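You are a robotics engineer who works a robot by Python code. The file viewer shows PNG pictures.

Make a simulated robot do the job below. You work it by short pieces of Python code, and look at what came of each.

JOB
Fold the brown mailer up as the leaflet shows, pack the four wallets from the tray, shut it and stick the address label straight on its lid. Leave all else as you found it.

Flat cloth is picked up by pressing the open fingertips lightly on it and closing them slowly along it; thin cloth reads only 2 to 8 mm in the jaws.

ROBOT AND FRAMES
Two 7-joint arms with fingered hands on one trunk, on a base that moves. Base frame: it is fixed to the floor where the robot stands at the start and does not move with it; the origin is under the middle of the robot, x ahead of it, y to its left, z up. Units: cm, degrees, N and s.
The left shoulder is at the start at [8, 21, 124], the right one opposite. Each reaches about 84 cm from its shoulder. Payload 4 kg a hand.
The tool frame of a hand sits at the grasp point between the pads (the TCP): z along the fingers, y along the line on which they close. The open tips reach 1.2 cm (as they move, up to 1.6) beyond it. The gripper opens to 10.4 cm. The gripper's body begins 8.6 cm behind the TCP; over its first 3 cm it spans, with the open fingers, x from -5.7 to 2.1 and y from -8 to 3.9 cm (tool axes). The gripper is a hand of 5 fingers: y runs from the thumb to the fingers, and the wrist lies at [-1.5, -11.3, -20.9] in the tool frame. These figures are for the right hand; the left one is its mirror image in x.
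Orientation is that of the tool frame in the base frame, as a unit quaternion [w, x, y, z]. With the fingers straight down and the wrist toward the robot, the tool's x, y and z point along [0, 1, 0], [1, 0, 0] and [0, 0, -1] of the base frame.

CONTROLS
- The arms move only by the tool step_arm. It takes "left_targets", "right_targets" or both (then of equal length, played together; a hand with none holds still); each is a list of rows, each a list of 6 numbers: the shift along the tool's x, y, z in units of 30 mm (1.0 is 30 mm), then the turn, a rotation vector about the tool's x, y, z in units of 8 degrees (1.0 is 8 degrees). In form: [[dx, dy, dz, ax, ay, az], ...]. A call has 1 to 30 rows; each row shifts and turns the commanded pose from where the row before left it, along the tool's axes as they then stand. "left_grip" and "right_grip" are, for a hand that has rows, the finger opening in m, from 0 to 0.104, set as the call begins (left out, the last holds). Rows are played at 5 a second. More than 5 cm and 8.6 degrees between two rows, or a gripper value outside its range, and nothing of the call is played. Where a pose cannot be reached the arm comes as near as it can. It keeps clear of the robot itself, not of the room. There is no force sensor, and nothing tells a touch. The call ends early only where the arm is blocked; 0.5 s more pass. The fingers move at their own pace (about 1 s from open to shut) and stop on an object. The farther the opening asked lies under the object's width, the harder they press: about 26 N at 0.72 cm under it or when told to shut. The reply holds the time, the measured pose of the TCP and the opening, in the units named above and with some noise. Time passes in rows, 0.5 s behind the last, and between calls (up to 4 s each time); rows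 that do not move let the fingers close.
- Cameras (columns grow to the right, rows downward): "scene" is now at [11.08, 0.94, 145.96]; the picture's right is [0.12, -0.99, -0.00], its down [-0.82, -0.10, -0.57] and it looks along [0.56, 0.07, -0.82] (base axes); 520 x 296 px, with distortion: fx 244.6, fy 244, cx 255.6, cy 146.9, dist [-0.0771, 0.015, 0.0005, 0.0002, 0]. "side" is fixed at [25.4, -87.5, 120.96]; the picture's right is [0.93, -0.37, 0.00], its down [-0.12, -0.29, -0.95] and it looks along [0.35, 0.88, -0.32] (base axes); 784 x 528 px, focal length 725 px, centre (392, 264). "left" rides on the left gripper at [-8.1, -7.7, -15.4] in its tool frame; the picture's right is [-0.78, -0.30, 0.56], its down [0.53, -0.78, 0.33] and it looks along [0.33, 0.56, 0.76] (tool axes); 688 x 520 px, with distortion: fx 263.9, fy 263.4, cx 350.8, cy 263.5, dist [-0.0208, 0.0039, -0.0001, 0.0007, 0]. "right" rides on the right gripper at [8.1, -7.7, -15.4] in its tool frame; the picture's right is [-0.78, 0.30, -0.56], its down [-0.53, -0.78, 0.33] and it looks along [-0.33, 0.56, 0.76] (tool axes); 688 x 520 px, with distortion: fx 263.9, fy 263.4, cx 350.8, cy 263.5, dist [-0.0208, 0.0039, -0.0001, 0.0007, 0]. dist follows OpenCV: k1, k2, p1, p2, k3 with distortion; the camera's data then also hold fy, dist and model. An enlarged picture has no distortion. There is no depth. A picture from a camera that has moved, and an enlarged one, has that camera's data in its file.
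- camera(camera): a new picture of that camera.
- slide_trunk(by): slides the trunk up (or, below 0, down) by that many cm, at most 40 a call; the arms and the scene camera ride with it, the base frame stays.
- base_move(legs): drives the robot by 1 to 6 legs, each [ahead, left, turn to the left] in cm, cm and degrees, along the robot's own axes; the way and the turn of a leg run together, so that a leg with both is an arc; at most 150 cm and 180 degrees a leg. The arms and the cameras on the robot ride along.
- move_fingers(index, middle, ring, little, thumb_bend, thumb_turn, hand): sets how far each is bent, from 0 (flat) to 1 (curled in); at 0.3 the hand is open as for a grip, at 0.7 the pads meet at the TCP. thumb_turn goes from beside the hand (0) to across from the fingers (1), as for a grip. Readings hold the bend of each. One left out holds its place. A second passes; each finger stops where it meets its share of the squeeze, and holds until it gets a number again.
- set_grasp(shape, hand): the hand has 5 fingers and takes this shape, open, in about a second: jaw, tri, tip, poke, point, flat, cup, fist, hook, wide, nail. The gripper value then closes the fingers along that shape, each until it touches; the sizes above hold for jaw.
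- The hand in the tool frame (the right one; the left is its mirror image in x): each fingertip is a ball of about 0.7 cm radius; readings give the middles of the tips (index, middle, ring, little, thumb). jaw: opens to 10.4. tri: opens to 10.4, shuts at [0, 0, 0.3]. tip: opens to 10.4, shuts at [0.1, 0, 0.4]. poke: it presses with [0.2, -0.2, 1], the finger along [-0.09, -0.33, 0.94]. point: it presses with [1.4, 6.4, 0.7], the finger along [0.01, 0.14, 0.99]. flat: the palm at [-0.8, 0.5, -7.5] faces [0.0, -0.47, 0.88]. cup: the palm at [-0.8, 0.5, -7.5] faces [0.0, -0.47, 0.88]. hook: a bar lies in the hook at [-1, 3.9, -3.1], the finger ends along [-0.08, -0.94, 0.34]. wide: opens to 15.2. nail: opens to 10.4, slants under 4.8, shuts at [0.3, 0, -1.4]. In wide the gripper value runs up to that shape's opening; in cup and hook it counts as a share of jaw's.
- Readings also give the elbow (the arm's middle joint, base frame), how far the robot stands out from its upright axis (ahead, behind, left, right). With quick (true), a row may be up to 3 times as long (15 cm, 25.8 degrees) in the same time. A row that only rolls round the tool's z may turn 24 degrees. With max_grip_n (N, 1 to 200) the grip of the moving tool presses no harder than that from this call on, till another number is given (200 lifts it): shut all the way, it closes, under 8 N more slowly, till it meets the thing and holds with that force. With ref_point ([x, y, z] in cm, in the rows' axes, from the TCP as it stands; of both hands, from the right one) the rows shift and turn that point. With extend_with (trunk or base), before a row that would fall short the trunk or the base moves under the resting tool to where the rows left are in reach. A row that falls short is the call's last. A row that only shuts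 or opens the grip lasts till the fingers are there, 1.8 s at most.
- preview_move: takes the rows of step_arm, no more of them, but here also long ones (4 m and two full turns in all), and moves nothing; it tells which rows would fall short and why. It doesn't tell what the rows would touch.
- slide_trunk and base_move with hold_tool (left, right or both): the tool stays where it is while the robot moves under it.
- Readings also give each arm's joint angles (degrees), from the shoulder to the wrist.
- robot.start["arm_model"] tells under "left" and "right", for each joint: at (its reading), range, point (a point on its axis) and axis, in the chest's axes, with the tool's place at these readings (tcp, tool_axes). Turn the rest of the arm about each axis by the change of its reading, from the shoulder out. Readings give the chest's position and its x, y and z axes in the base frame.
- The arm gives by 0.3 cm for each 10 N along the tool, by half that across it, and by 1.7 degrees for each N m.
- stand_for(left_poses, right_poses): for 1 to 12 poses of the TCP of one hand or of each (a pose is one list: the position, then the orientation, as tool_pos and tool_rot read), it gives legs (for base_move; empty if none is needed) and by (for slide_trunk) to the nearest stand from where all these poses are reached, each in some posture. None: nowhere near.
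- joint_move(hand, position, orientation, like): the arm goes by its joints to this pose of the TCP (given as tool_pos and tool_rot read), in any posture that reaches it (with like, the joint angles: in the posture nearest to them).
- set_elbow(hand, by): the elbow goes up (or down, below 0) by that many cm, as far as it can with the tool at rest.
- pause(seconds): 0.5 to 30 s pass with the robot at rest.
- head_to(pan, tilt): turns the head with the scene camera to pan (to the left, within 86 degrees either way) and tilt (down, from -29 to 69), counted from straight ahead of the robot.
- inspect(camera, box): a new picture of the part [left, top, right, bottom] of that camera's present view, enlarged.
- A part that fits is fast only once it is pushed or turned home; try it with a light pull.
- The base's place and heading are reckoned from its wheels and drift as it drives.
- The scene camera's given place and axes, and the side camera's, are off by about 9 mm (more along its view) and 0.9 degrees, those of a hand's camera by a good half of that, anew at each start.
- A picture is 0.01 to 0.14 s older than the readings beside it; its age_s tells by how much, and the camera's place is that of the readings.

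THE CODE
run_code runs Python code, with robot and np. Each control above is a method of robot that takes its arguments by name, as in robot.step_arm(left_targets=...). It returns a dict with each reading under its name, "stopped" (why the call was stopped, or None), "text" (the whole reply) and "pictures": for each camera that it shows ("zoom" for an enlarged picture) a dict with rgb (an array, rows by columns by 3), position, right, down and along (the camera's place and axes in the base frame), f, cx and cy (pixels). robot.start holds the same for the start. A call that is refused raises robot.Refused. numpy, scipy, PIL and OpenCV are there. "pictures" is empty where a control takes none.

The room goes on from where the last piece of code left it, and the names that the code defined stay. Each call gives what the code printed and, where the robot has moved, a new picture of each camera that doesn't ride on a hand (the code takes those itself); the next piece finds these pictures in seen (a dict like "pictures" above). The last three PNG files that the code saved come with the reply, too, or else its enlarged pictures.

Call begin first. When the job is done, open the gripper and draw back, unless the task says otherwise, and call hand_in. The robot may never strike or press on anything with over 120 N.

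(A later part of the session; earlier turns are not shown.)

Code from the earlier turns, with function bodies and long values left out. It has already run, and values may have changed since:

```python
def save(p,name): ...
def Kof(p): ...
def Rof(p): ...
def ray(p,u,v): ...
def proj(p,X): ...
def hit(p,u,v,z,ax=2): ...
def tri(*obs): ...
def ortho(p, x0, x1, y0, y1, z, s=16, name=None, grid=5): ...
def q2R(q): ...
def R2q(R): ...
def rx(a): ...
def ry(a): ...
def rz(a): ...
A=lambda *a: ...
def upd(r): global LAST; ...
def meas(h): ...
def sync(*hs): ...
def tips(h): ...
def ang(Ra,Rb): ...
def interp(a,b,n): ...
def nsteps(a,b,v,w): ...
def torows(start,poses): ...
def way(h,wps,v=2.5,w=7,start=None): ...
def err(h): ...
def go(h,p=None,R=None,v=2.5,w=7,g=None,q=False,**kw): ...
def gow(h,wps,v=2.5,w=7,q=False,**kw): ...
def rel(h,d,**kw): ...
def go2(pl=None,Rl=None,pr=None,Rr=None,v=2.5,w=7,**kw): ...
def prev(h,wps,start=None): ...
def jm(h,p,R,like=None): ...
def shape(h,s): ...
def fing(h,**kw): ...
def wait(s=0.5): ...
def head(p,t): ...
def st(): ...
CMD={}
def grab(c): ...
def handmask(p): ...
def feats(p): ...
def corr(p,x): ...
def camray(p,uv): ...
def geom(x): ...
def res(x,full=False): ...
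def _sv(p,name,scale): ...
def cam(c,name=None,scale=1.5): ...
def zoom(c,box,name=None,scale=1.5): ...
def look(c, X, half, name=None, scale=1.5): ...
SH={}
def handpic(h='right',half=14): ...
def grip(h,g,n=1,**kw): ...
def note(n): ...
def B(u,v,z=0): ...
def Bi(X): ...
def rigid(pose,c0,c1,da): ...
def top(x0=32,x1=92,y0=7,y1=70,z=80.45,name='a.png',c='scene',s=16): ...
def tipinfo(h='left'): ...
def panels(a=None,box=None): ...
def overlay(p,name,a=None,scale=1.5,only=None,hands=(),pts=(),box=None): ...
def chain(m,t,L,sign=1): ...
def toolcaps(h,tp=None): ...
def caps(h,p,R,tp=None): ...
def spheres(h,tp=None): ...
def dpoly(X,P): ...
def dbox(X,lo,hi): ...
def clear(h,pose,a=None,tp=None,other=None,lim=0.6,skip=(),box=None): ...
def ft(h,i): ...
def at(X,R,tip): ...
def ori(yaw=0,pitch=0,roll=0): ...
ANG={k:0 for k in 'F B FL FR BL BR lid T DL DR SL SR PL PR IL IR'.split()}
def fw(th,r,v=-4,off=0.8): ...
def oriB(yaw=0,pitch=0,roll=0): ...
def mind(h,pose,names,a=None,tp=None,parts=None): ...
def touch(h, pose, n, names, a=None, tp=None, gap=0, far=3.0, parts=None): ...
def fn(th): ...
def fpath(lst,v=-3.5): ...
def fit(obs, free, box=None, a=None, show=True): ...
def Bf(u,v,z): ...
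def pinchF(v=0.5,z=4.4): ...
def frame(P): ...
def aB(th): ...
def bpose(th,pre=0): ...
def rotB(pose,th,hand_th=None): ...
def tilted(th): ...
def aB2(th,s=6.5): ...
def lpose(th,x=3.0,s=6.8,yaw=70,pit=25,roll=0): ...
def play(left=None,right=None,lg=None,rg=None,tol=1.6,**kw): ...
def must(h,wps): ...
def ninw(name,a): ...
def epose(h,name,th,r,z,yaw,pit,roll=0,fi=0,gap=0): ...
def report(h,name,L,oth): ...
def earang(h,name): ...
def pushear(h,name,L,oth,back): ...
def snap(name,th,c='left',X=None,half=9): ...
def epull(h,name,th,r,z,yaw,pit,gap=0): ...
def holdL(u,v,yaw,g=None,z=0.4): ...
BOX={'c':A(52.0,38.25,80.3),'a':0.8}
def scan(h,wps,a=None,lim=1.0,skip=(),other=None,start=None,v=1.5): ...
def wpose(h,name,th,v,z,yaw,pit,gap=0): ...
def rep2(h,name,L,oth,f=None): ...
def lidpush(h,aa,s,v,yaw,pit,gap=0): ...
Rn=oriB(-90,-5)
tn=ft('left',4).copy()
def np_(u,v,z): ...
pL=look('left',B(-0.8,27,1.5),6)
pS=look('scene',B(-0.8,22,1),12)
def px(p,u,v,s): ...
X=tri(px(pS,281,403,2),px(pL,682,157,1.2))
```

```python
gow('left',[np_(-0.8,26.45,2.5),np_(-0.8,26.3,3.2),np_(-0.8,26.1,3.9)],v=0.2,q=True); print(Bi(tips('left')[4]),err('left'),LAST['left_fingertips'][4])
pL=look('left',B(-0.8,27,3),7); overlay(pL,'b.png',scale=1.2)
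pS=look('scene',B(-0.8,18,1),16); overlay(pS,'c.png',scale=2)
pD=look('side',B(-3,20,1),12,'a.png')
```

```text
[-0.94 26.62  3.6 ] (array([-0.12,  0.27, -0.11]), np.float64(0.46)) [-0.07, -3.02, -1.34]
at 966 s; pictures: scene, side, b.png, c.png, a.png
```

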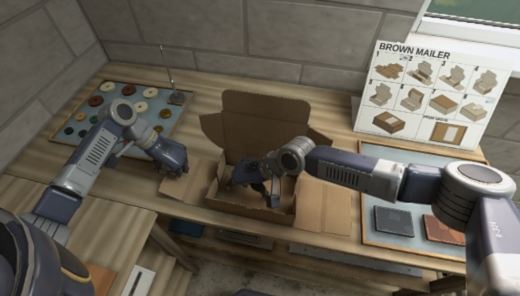

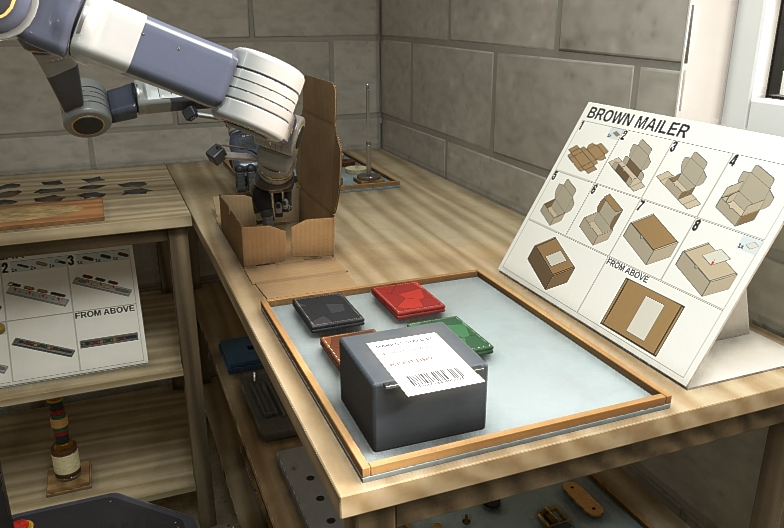

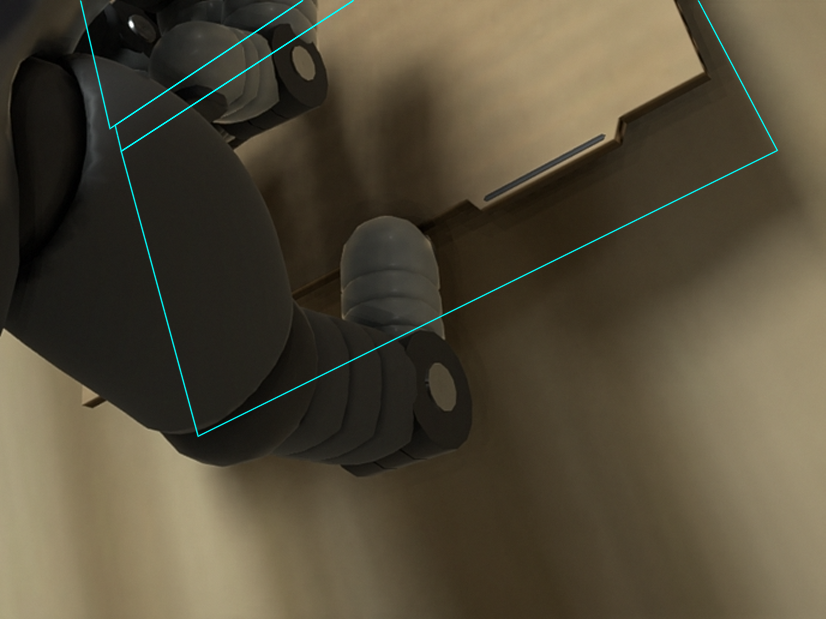

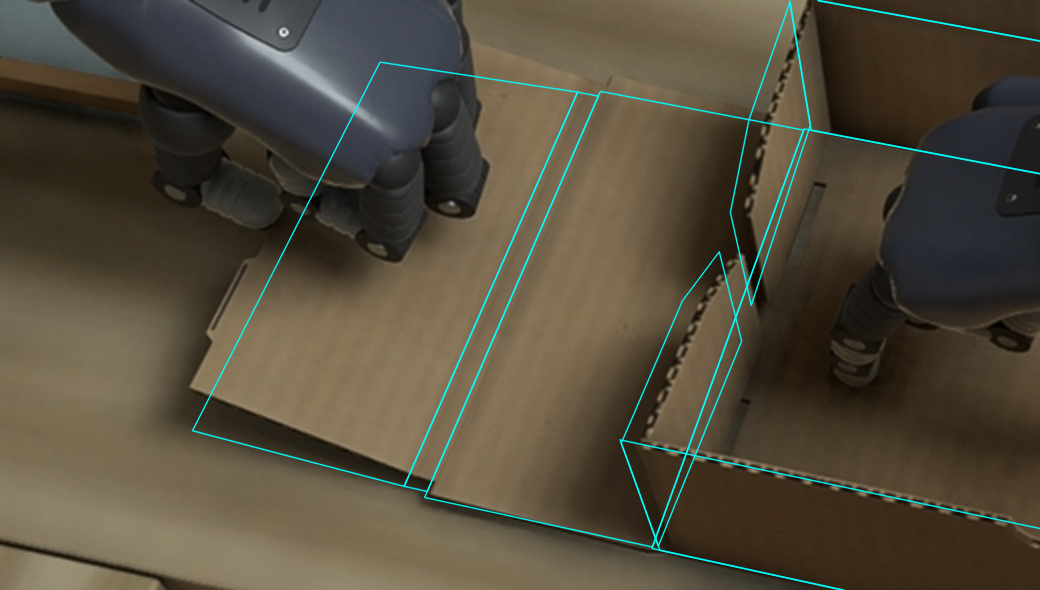

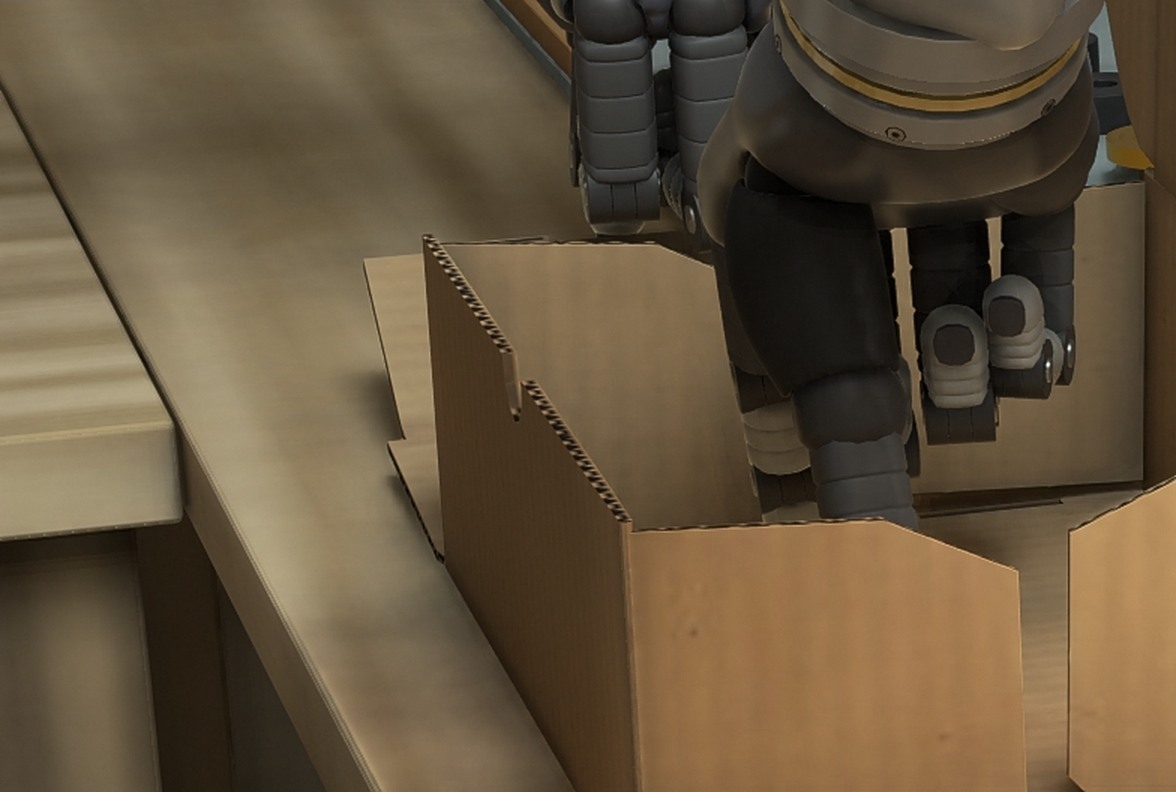

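```python
gow('left',[np_(-0.8,27.0,3.8),np_(-0.8,28.5,3.8),np_(-0.8,31,7)],v=0.5,q=True)
shape('left','point'); fing('left',index=0.0); wait(1.0)
pL=look('left',B(-0.8,22,1),12); overlay(pL,'b.png',scale=1.5)
pS=look('scene',B(-0.8,14,1),20); overlay(pS,'c.png',scale=2.5)
pD=look('side',B(-3,20,1),12); overlay(pD,'a.png',scale=1.5)
```

```text
at 977 s; pictures: scene, side, b.png, c.png, a.png
```

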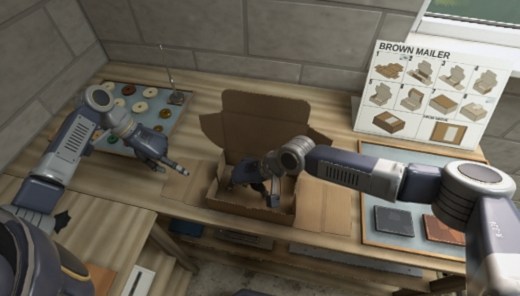

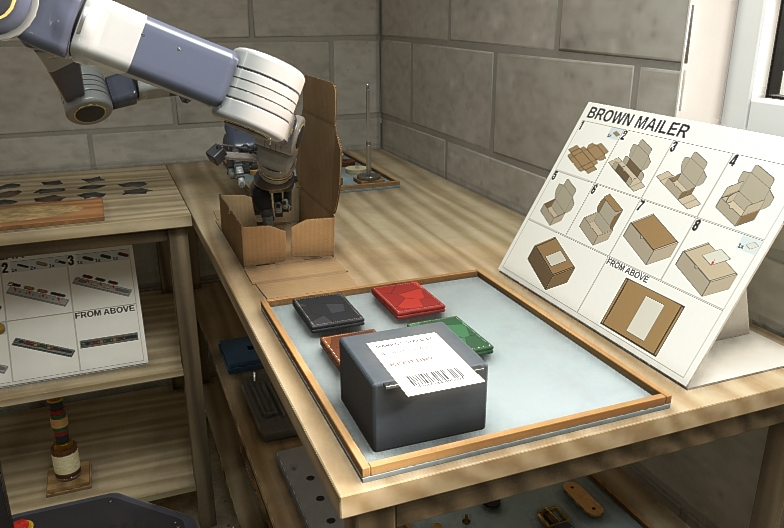

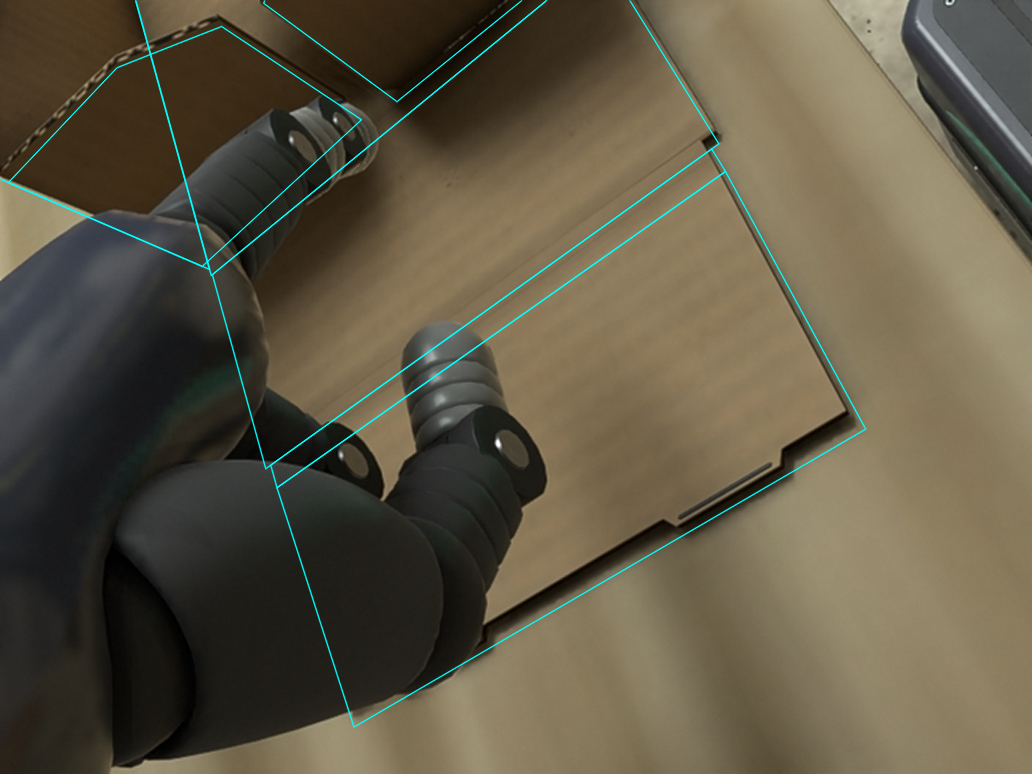

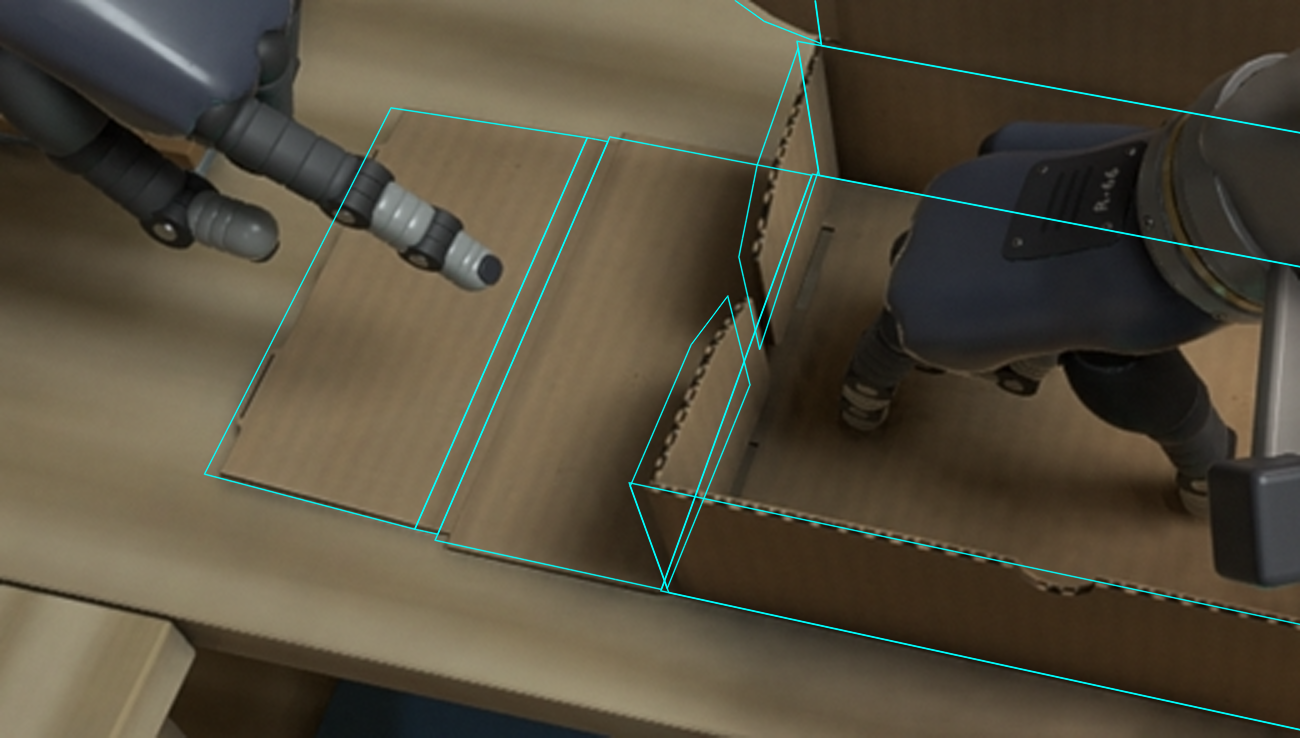

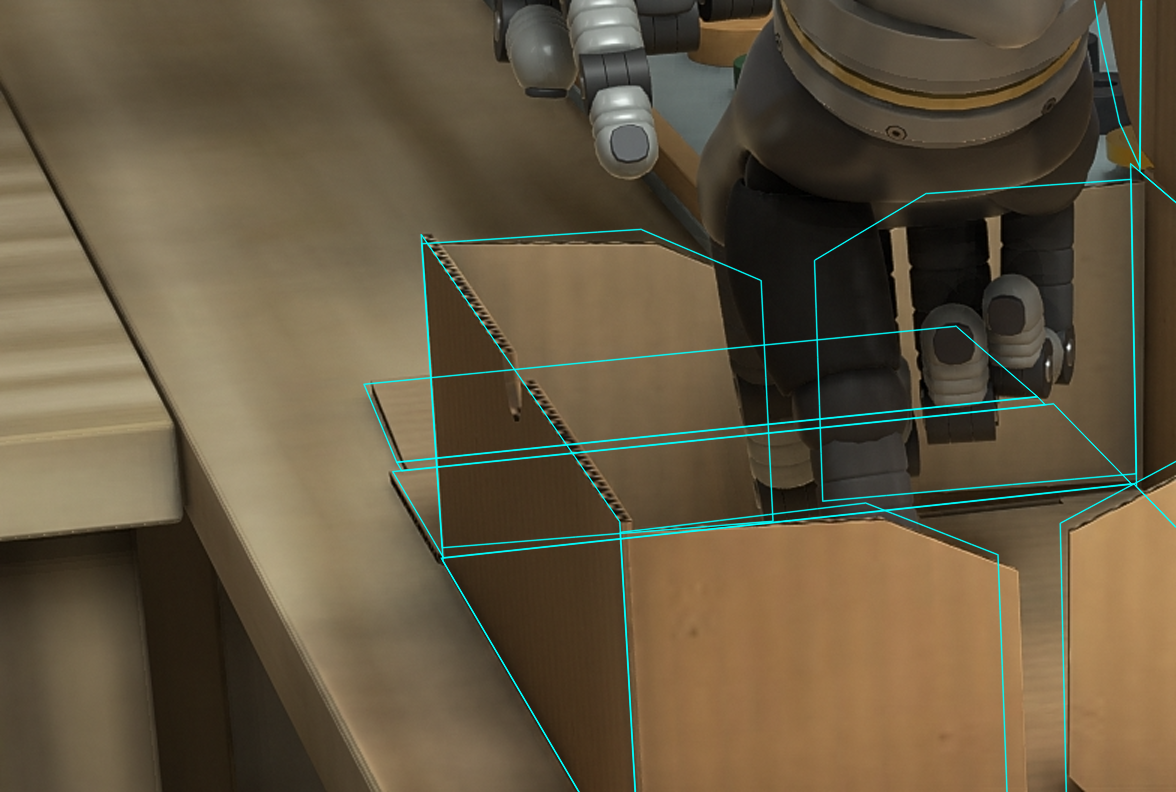

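```python
obs=[(pS,'IL',2,220,474,2.5),(pS,'SL',2,447,546,2.5),(pS,'SL',1,624,133,2.5),(pS,'F',1,651,487,2.5),(pL,'IL',2,849,413,1.5),(pL,'SL',2,720,134,1.5)]
bx,aa=fit(obs,['x','y','a']); print(bx['c']-BOX['c'])
p2=look('scene',B(0,-14,1),20); overlay(p2,'a.png',scale=2.5,box=bx)
overlay(pS,'b.png',scale=2.5,box=bx)
```

```text
fit {'c': array([51.99, 37.76, 80.3 ]), 'a': np.float64(-0.6033709916831097)} {} res [0.05 0.13 0.19 0.19 0.06 0.26]
[-0.08 -0.49  0.  ]
at 979 s; pictures: a.png, b.png
```

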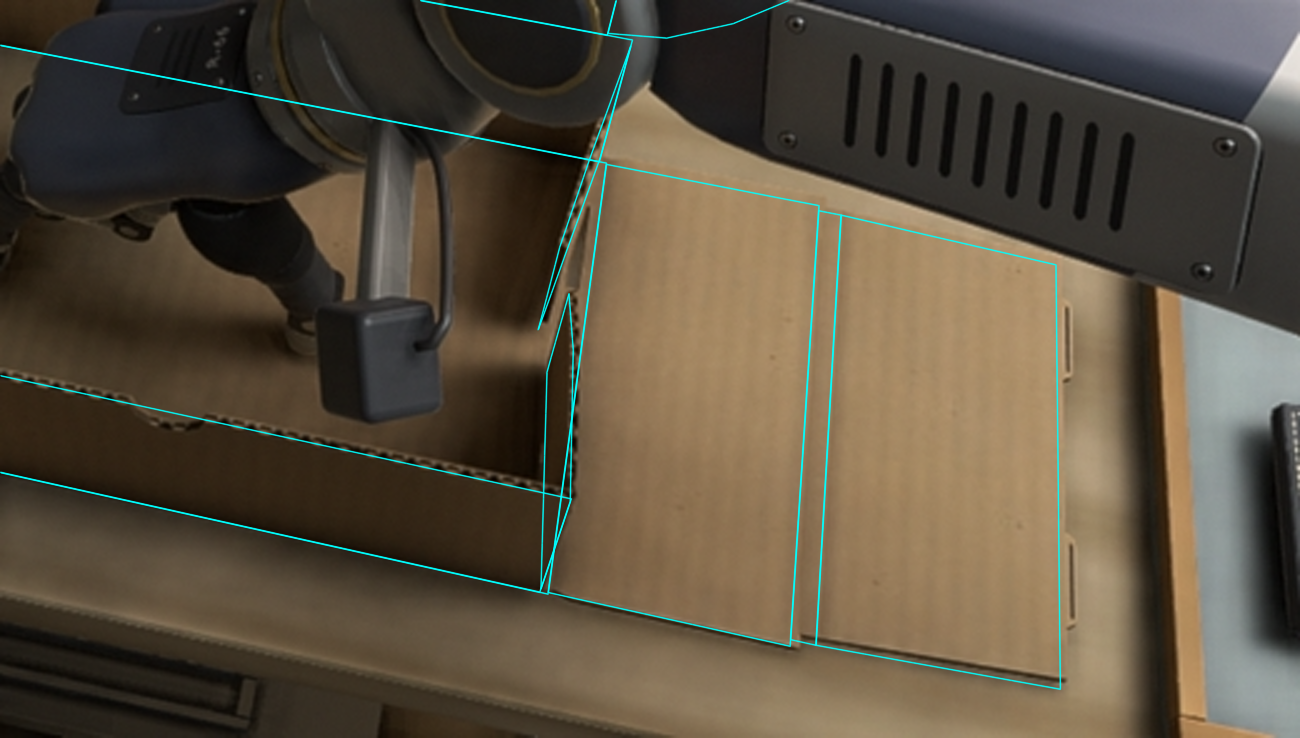

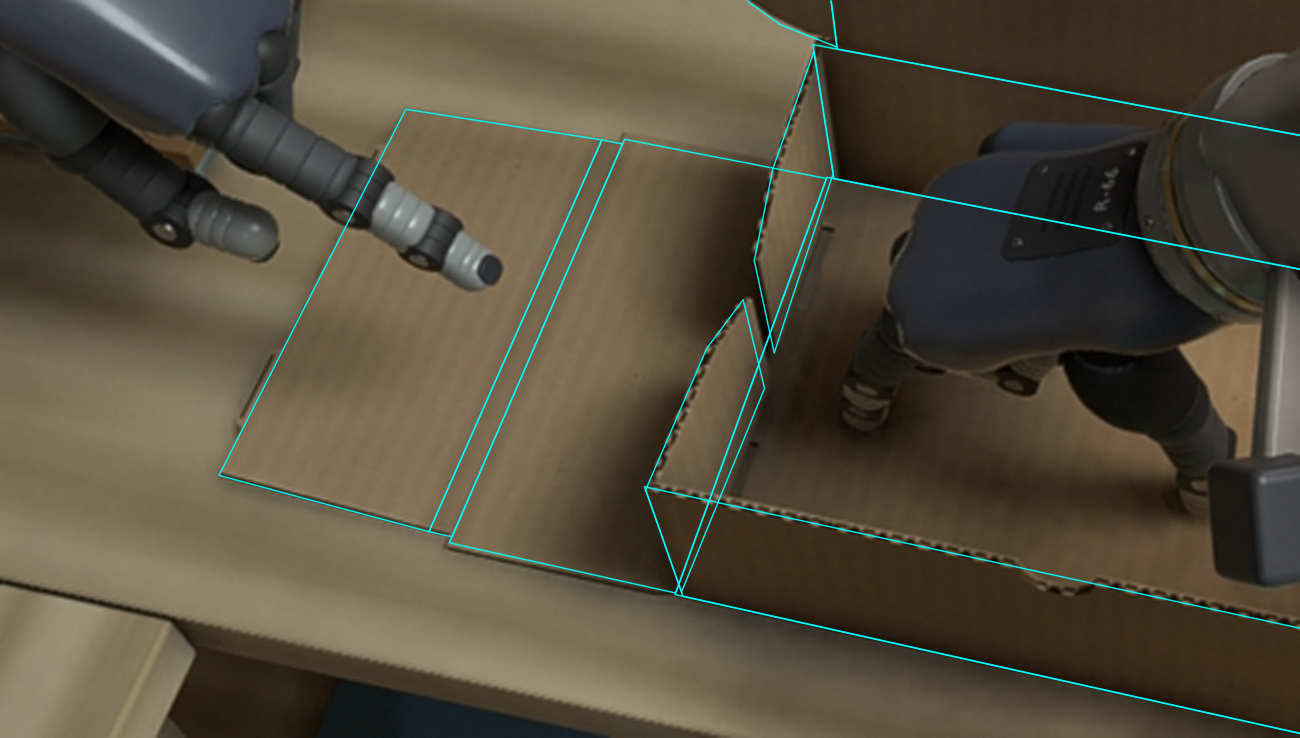

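```python
BOX['c']=A(52.03,37.74,80.3); BOX['a']=-0.45
shape('left','nail'); grip('left',4,5); fing('left',index=1.0); wait(0.5); print(LAST['left_fingertips'][4])
Rn=oriB(-90,-5); tn=ft('left',4).copy()
def link(th,ph,sp=None):
    sp=(th+ph)/2 if sp is None else sp
    d=lambda a:A(np.cos(np.radians(a)),np.sin(np.radians(a)))
    return A(11.8,0.1)+7.25*d(th)+0.75*d(sp)+7.1*d(ph)
gow('left',[np_(-0.8,28.3,4),np_(-0.8,28.3,1.2)],q=True); gow('left',[np_(-0.8,28.3,0.25)],v=0.3,q=True)
gow('left',[np_(-0.8,27.15,0.25)],v=0.2,q=True); print(Bi(tips('left')[4]),err('left'),LAST['left_fingertips'][4])
P=[np_(-0.8,27.15,0.6),np_(-0.8,27.1,1.0),np_(-0.8,27.05,1.8),np_(-0.8,26.95,2.5),np_(-0.8,26.8,3.2),np_(-0.8,26.6,3.9)]
gow('left',P,v=0.2,q=True); print(Bi(tips('left')[4]),err('left'),LAST['left_fingertips'][4])
pS=look('scene',B(-0.8,18,1),16); overlay(pS,'a.png',{'SL':6,'PL':6,'IL':6},scale=2)
```

```text
[-0.1, -2.84, -1.6]
[-0.91 27.49  0.47] (array([-0.03,  0.26,  0.29]), np.float64(0.58)) [-0.14, -2.92, -1.51]
[-0.82 26.96  3.85] (array([-0.06,  0.19,  0.11]), np.float64(0.26)) [-0.06, -3.0, -1.42]
at 995 s; pictures: scene, side, a.png
```

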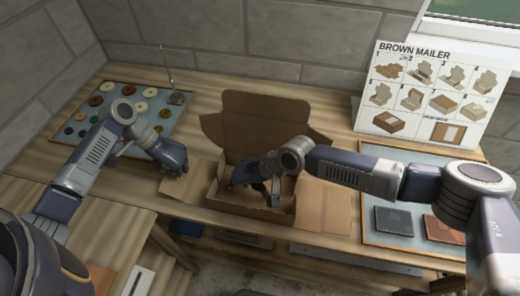

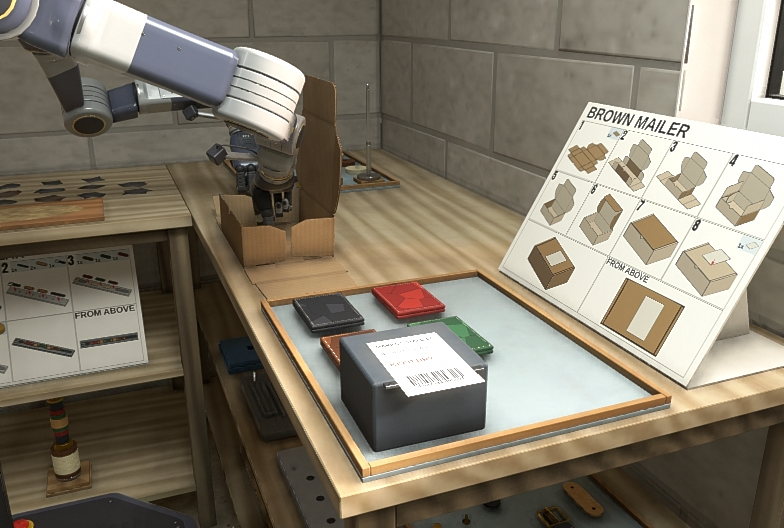

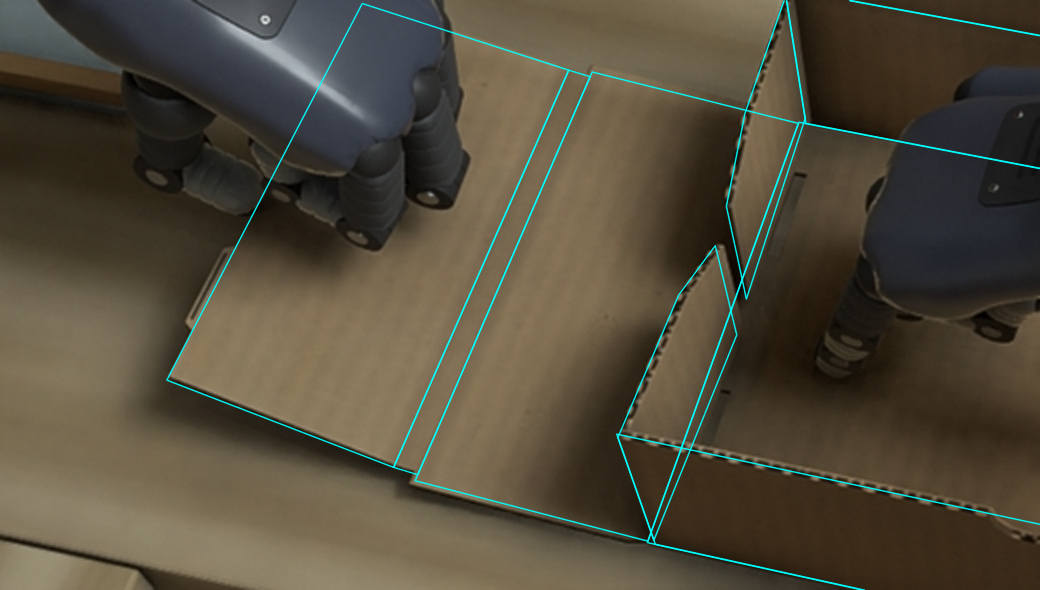

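```python
P=[]
for ph in (26,33,40,48,56,64,72):
    e=link(6,ph); k=min(1,(ph-18)/15); P.append(np_(-0.8,e[0]+0.1+0.15*k,e[1]+0.75))
print(clear('left',P[-1],{'SL':6,'PL':33,'IL':33},lim=1.5,other=CMD['right']))
gow('left',P[:3],v=0.25,q=True); print(Bi(tips('left')[4]),err('left'),LAST['left_fingertips'][4])
pS=look('scene',B(-0.8,18,1),16); overlay(pS,'a.png',{'SL':6,'PL':17,'IL':17},scale=2)
gow('left',P[3:],v=0.25,q=True); print(Bi(tips('left')[4]),err('left'),LAST['left_fingertips'][4])
pS=look('scene',B(-0.8,18,1),16); overlay(pS,'b.png',{'SL':6,'PL':33,'IL':33},scale=2)
```

```text
th3/IL:-0.1
[-0.96 25.35  6.51] (array([-0.08,  0.02,  0.08]), np.float64(0.18)) [-0.18, -2.79, -1.57]
[-0.9  22.01  8.85] (array([-0.02,  0.03,  0.05]), np.float64(0.18)) [-0.18, -2.79, -1.57]
at 1005 s; pictures: scene, side, a.png, b.png
```

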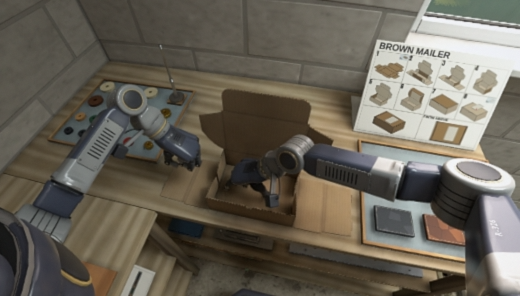

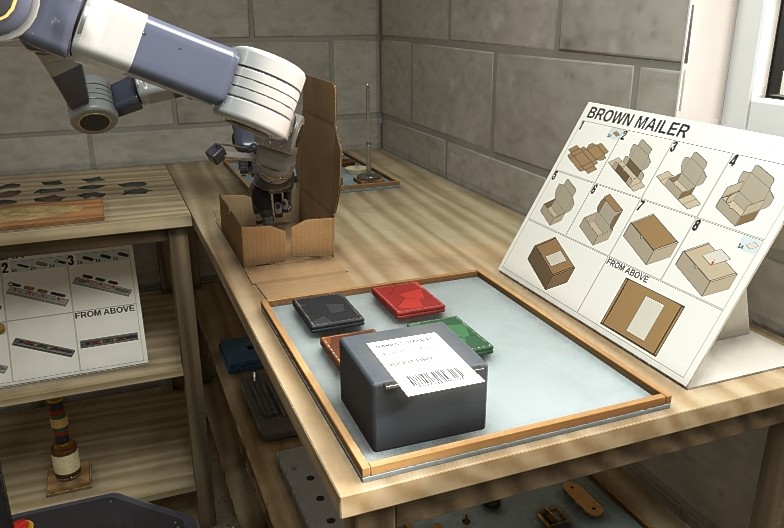

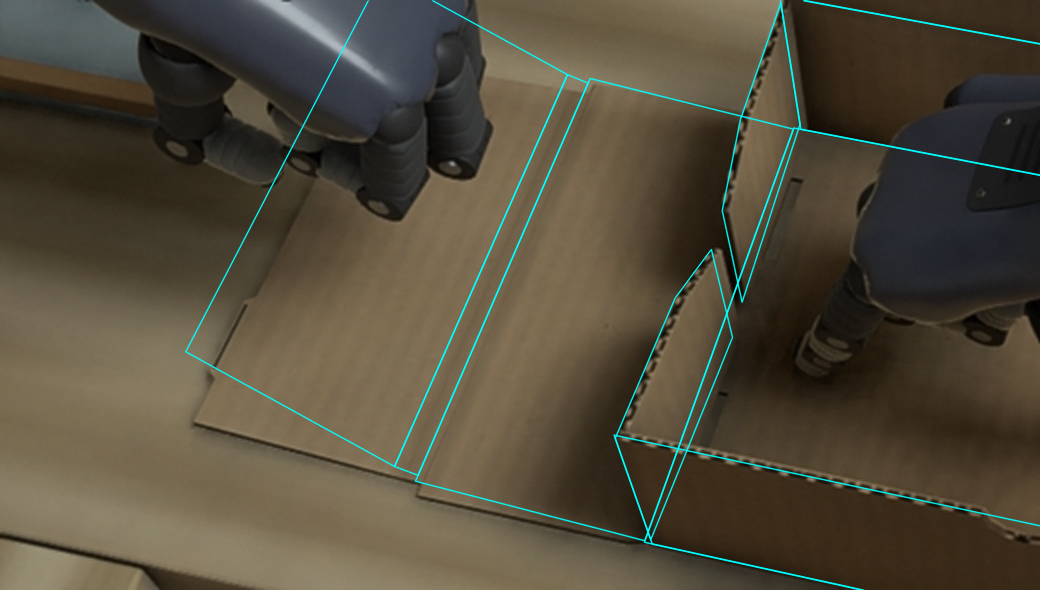

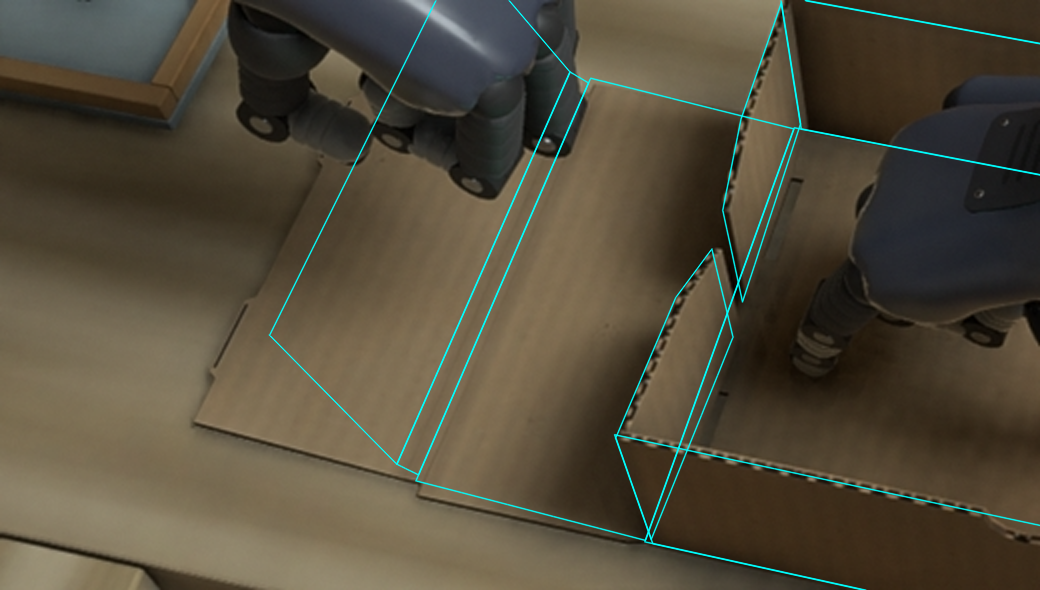

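```python
wr=(B(-1.0,2.5,0.12),oriB(88))
rel('right',[0,0,1.5],v=1,q=True); gow('right',[(wr[0]+A(0,0,1.5),wr[1])],q=True); gow('right',[wr],v=0.4)
gow('left',[np_(-0.8,28.3,5),np_(-0.8,28.3,1.2)],q=True); gow('left',[np_(-0.8,28.3,0.22)],v=0.3,q=True)
pL=look('left',B(-0.8,27,0.5),6); overlay(pL,'a.png',scale=1.0)
gow('left',[np_(-0.8,27.1,0.22)],v=0.2,q=True); print(Bi(tips('left')[4]),err('left'),LAST['left_fingertips'][4])
P=[]
for ph in (2,5,9,14,19,24,29,34,39,44,49,54,59,64,69,74):
    e=link(0,ph)+A(0.62,0.42)-0.52*A(np.cos(np.radians(ph)),np.sin(np.radians(ph))); P.append(np_(-0.8,e[0],e[1]))
play(left=P); print(Bi(tips('left')[4]),err('left'),LAST['left_fingertips'][4])
pS=look('scene',B(-0.8,18,1),16); overlay(pS,'b.png',{'SL':0,'PL':37,'IL':37},scale=2)
```

```text
right at [51.25 40.43 81.  ] err [0.2  0.18 0.58] 0.41
[-0.92 27.45  0.56] (array([-0.05,  0.31,  0.38]), np.float64(0.59)) [-0.15, -2.88, -1.54]
[-0.94 22.45  7.66] (array([-0.07,  0.34,  0.39]), np.float64(0.67)) [-0.15, -2.88, -1.54]
at 1018 s; pictures: scene, side, a.png, b.png
```

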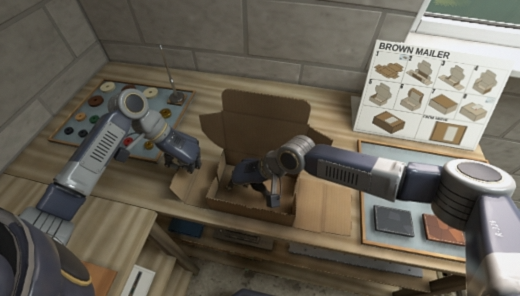

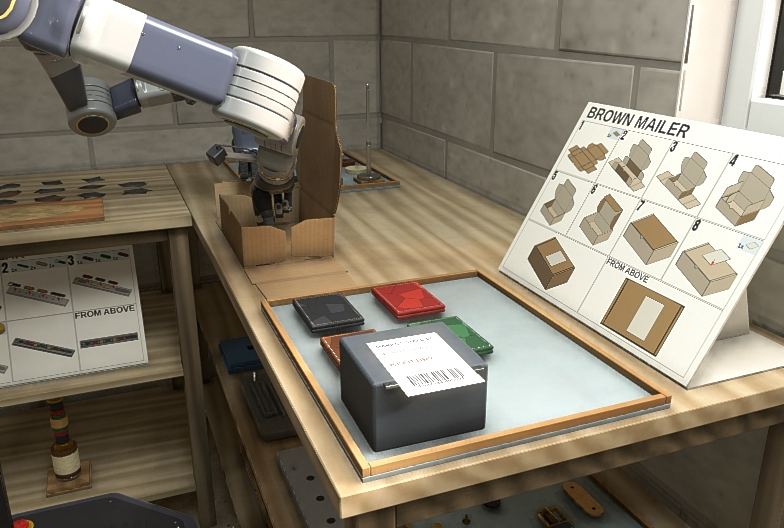

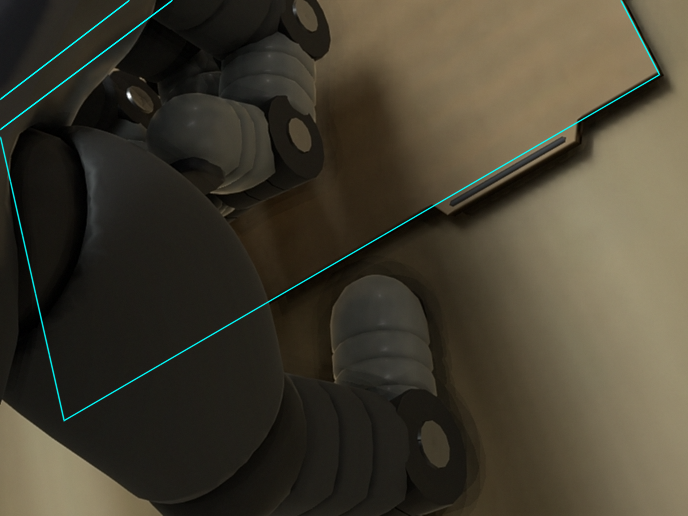

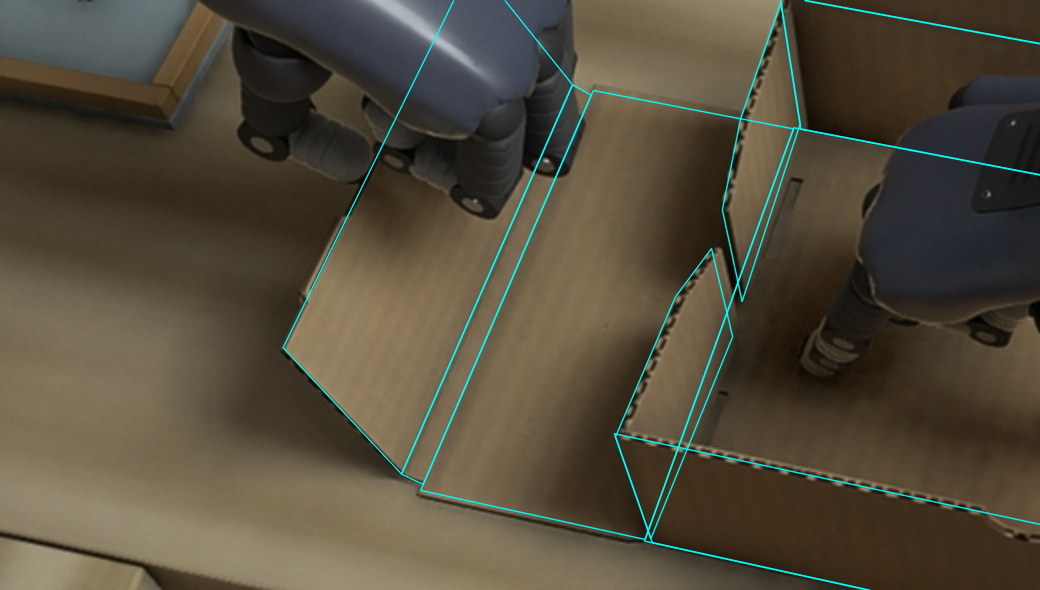

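```python
P=[]
for ph,pl_ in ((68,0.45),(62,0.4),(56,0.35),(50,0.3),(44,0.2),(40,-0.3),(40,-1.5)):
    e=link(0,ph)+A(0.62,0.42)-pl_*A(np.cos(np.radians(ph)),np.sin(np.radians(ph))); P.append(np_(-0.8,e[0],e[1]))
play(left=P)
gow('left',[np_(-0.8,33,9)],q=True)
shape('left','flat'); wait(1.0); print(LAST['left_fingertips'],LAST['left_bend'])
pS=look('scene',B(-0.8,18,1),16); overlay(pS,'a.png',{'SL':0,'PL':17,'IL':17},scale=2)
pD=look('side',B(-3,20,1),12); overlay(pD,'b.png',{'SL':0,'PL':17,'IL':17},scale=1.3)
print(SH['flat'],SH['wide'],SH['hook'],SH['cup'])
```

```text
[[-1.16, 9.59, -2.37], [1.1, 10.62, -1.89], [3.28, 9.74, -2.49], [5.48, 7.54, -3.57], [-4.13, 5.72, -4.71]] [0.0, 0.0, 0.0, 0.0, 0.32, 0.0]
([0.01, 0.06, 0.04, 0.14, 0.34, 0.18], array([[ 1.27,  9.52, -2.32],
       [-1.05,  9.82, -1.18],
       [-3.33,  9.27, -1.94],
       [-5.77,  6.66, -2.85],
       [ 4.27,  5.58, -4.84]])) ([0.17, 0.17, 0.16, 0.03, 0.0, 0.77], array([[ 0.59,  8.03, -1.34],
       [-1.06,  8.11, -1.21],
       [-2.69,  8.  , -1.49],
       [-4.59,  7.46, -3.49],
       [ 0.88, -7.66, -0.88]])) ([0.56, 0.49, 0.55, 0.62, 0.34, 0.15], array([[ 0.82,  3.57, -1.5 ],
       [-1.07,  4.12, -0.8 ],
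       [-2.92,  3.44, -1.45],
       [-4.83,  2.63, -2.86],
       [ 4.88,  4.99, -4.22]])) ([0.0, 0.0, 0.0, 0.0, 0.76, 0.27], array([[ 1.92,  9.72, -2.72],
       [-1.01, 11.06, -2.35],
       [-3.78,  9.94, -2.51],
       [-6.1 ,  7.7 , -3.94],
       [ 5.91,  3.33, -3.25]]))
at 1026 s; pictures: scene, side, a.png, b.png
```

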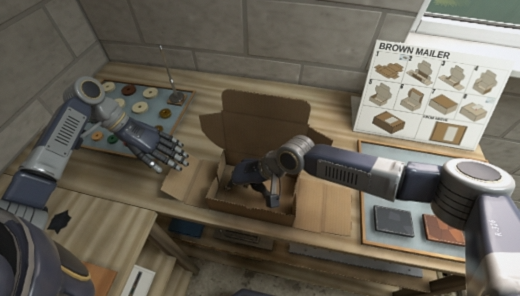

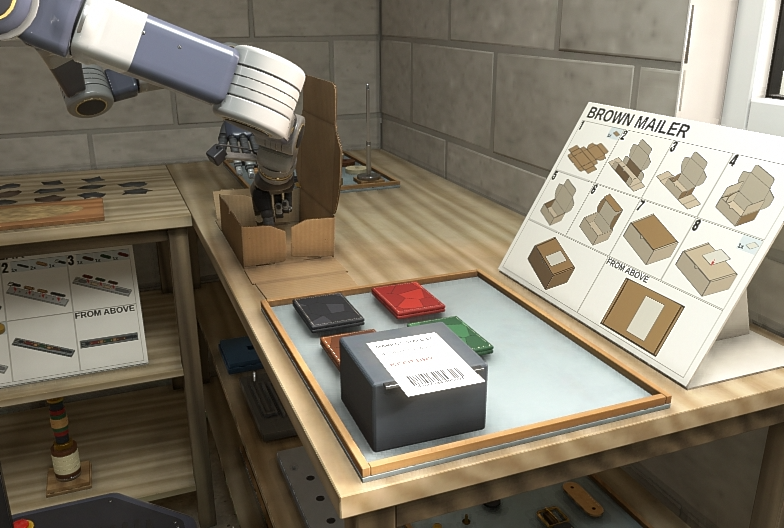

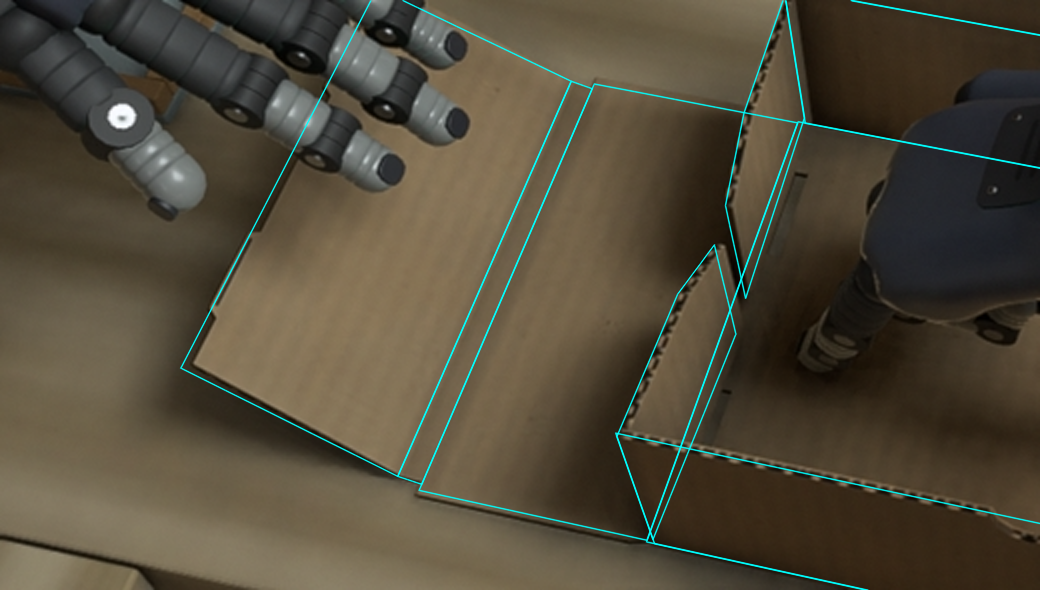

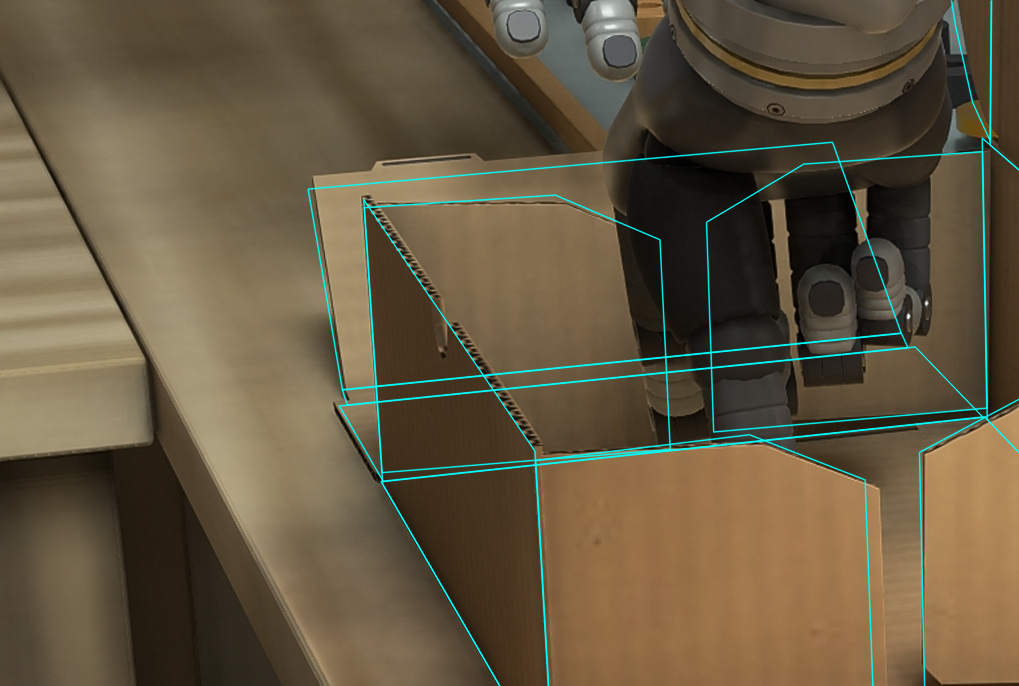

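```python
ANG.update(SL=0,PL=19.5,IL=19.5)
def dd(a): return A(np.cos(np.radians(a)),np.sin(np.radians(a)))
def inner_pt(th,b,d,off=0.8,b1=None):
    # (outward distance from crease, z) of a ball centre on the inner panel's outer face
    b1=b/2 if b1 is None else b1
    return A(0,0.1)+7.25*dd(th)+0.75*dd(th+b1)+d*dd(th+b)+off*dd(th+b-90)
def sidea(S,th,b): return {'S'+S:th,'P'+S:b/2,'I'+S:b/2}
def poseA(h,th,b=39,d=2.8,pit=18,u=-0.5,off=0.8):
    sg=1 if h=='left' else -1; e=inner_pt(th,b,d,off)
    return at(B(u,sg*(11.8+e[0]),e[1]),oriB(-90*sg,pit),ft(h,1))
WA=[]
for th in (0,8,16,25,35,45,55,65,75,83,90):
    w=poseA('left',th,pit=18-th*0.05); WA.append(w); print(th,Bi(w[0]+w[1]@ft('left',1)),clear('left',w,sidea('L',th,39),other=CMD['right'],lim=1.0))
w0=WA[0]; pre=(w0[0]+rz(BOX['a'])@A(0,5,0.8),w0[1]); pre2=(pre[0]+A(0,1,6),pre[1])
print(Bi(tips('left')[1]))
cur=CMD['left']; mid=(cur[0]+A(0,6,1),cur[1])
scan('left',[mid,pre2,pre,w0],other=CMD['right']); print(prev('left',[mid,pre2,pre]+WA)[:300])
for th in (45,60,75,90):
    pn=panels(sidea('L',th,39)); Q=np.array([pn['IL'][0]+(pn['IL'][1]-pn['IL'][0])*t for t in np.linspace(0,1,15)]); print(th,round(min(dpoly(Q,pn[k]).min() for k in('DL','lid','B')),2), clear('right',CMD['right'],sidea('L',th,39),skip=['base'],lim=1.5))
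```

```text
0 [-0.5  22.44  1.49] md3/IL:-0 md2/IL:0.2 rg3/IL:0.4 rg2/IL:0.5 ix2/IL:0.6 ix3/IL:0.6 md3/table:0.8 md1/IL:0.9 palm/tray2:1
8 [-0.5  22.14  2.96] md3/IL:-0 md2/IL:0.5 rg3/IL:0.5 ix3/IL:0.7 rg2/IL:0.9 ix2/IL:1
16 [-0.5  21.64  4.37] md3/IL:-0 rg3/IL:0.6 md2/IL:0.7 ix3/IL:0.8
25 [-0.5  20.85  5.86] md3/IL:-0 rg3/IL:0.8 ix3/IL:0.9 md2/IL:1
35 [-0.5  19.72  7.34] md3/IL:-0 rg3/IL:0.9
45 [-0.5  18.34  8.6 ] md3/IL:-0 rg3/IL:1
55 [-0.5  16.76  9.61] md3/IL:0
65 [-0.5  15.03 10.33] md3/IL:0
75 [-0.5  13.21 10.73] md3/IL:0
83 [-0.5  11.72 10.83] md3/IL:0
90 [-0.5  10.41 10.74] md3/IL:0 md3/other palm:3.3
[ 0.31 19.82  8.3 ]
  near ([-1.6, 37.2, -1.6], 'lt3/tray2:1.5')
  near ([-1.6, 37.0, -2.8], 'lt2/tray2:0.5')
  near ([-1.6, 35.7, -3.0], 'lt2/tray2:1')
  near ([-1.6, 34.5, -3.2], 'lt1/tray2:1.2')
  near ([-1.6, 33.2, -3.4], 'md3/IL:0.6 md2/IL:0.8 md3/table:1 palm/tray2:1.2')
  near ([-1.6, 32.0, -3.6], 'md3/IL:-0 md2/IL:0.2 rg3/IL:0.4 rg2/IL:0.5 ix2/IL:0.6 ix3/IL:0.6 md3/table:0.8 md1/IL:0.9 palm/tray2:1')
left hand would fall short: row 3 (row 3: joint 4 at its end (1 is at the shoulder); short by 4.7 cm and 0.0 degrees; another posture of the arm reaches the last pose; with extend_with the robot looks for a place from which the rows are in reach)
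left fingertips at the last pose, as now bent (base f
45 1.73 ix3/table:-0.8
60 0.79 ix3/table:-0.8
75 0.58 ix3/table:-0.8
90 0.5 ix3/table:-0.8
at 1029 s; pictures: scene, side
```

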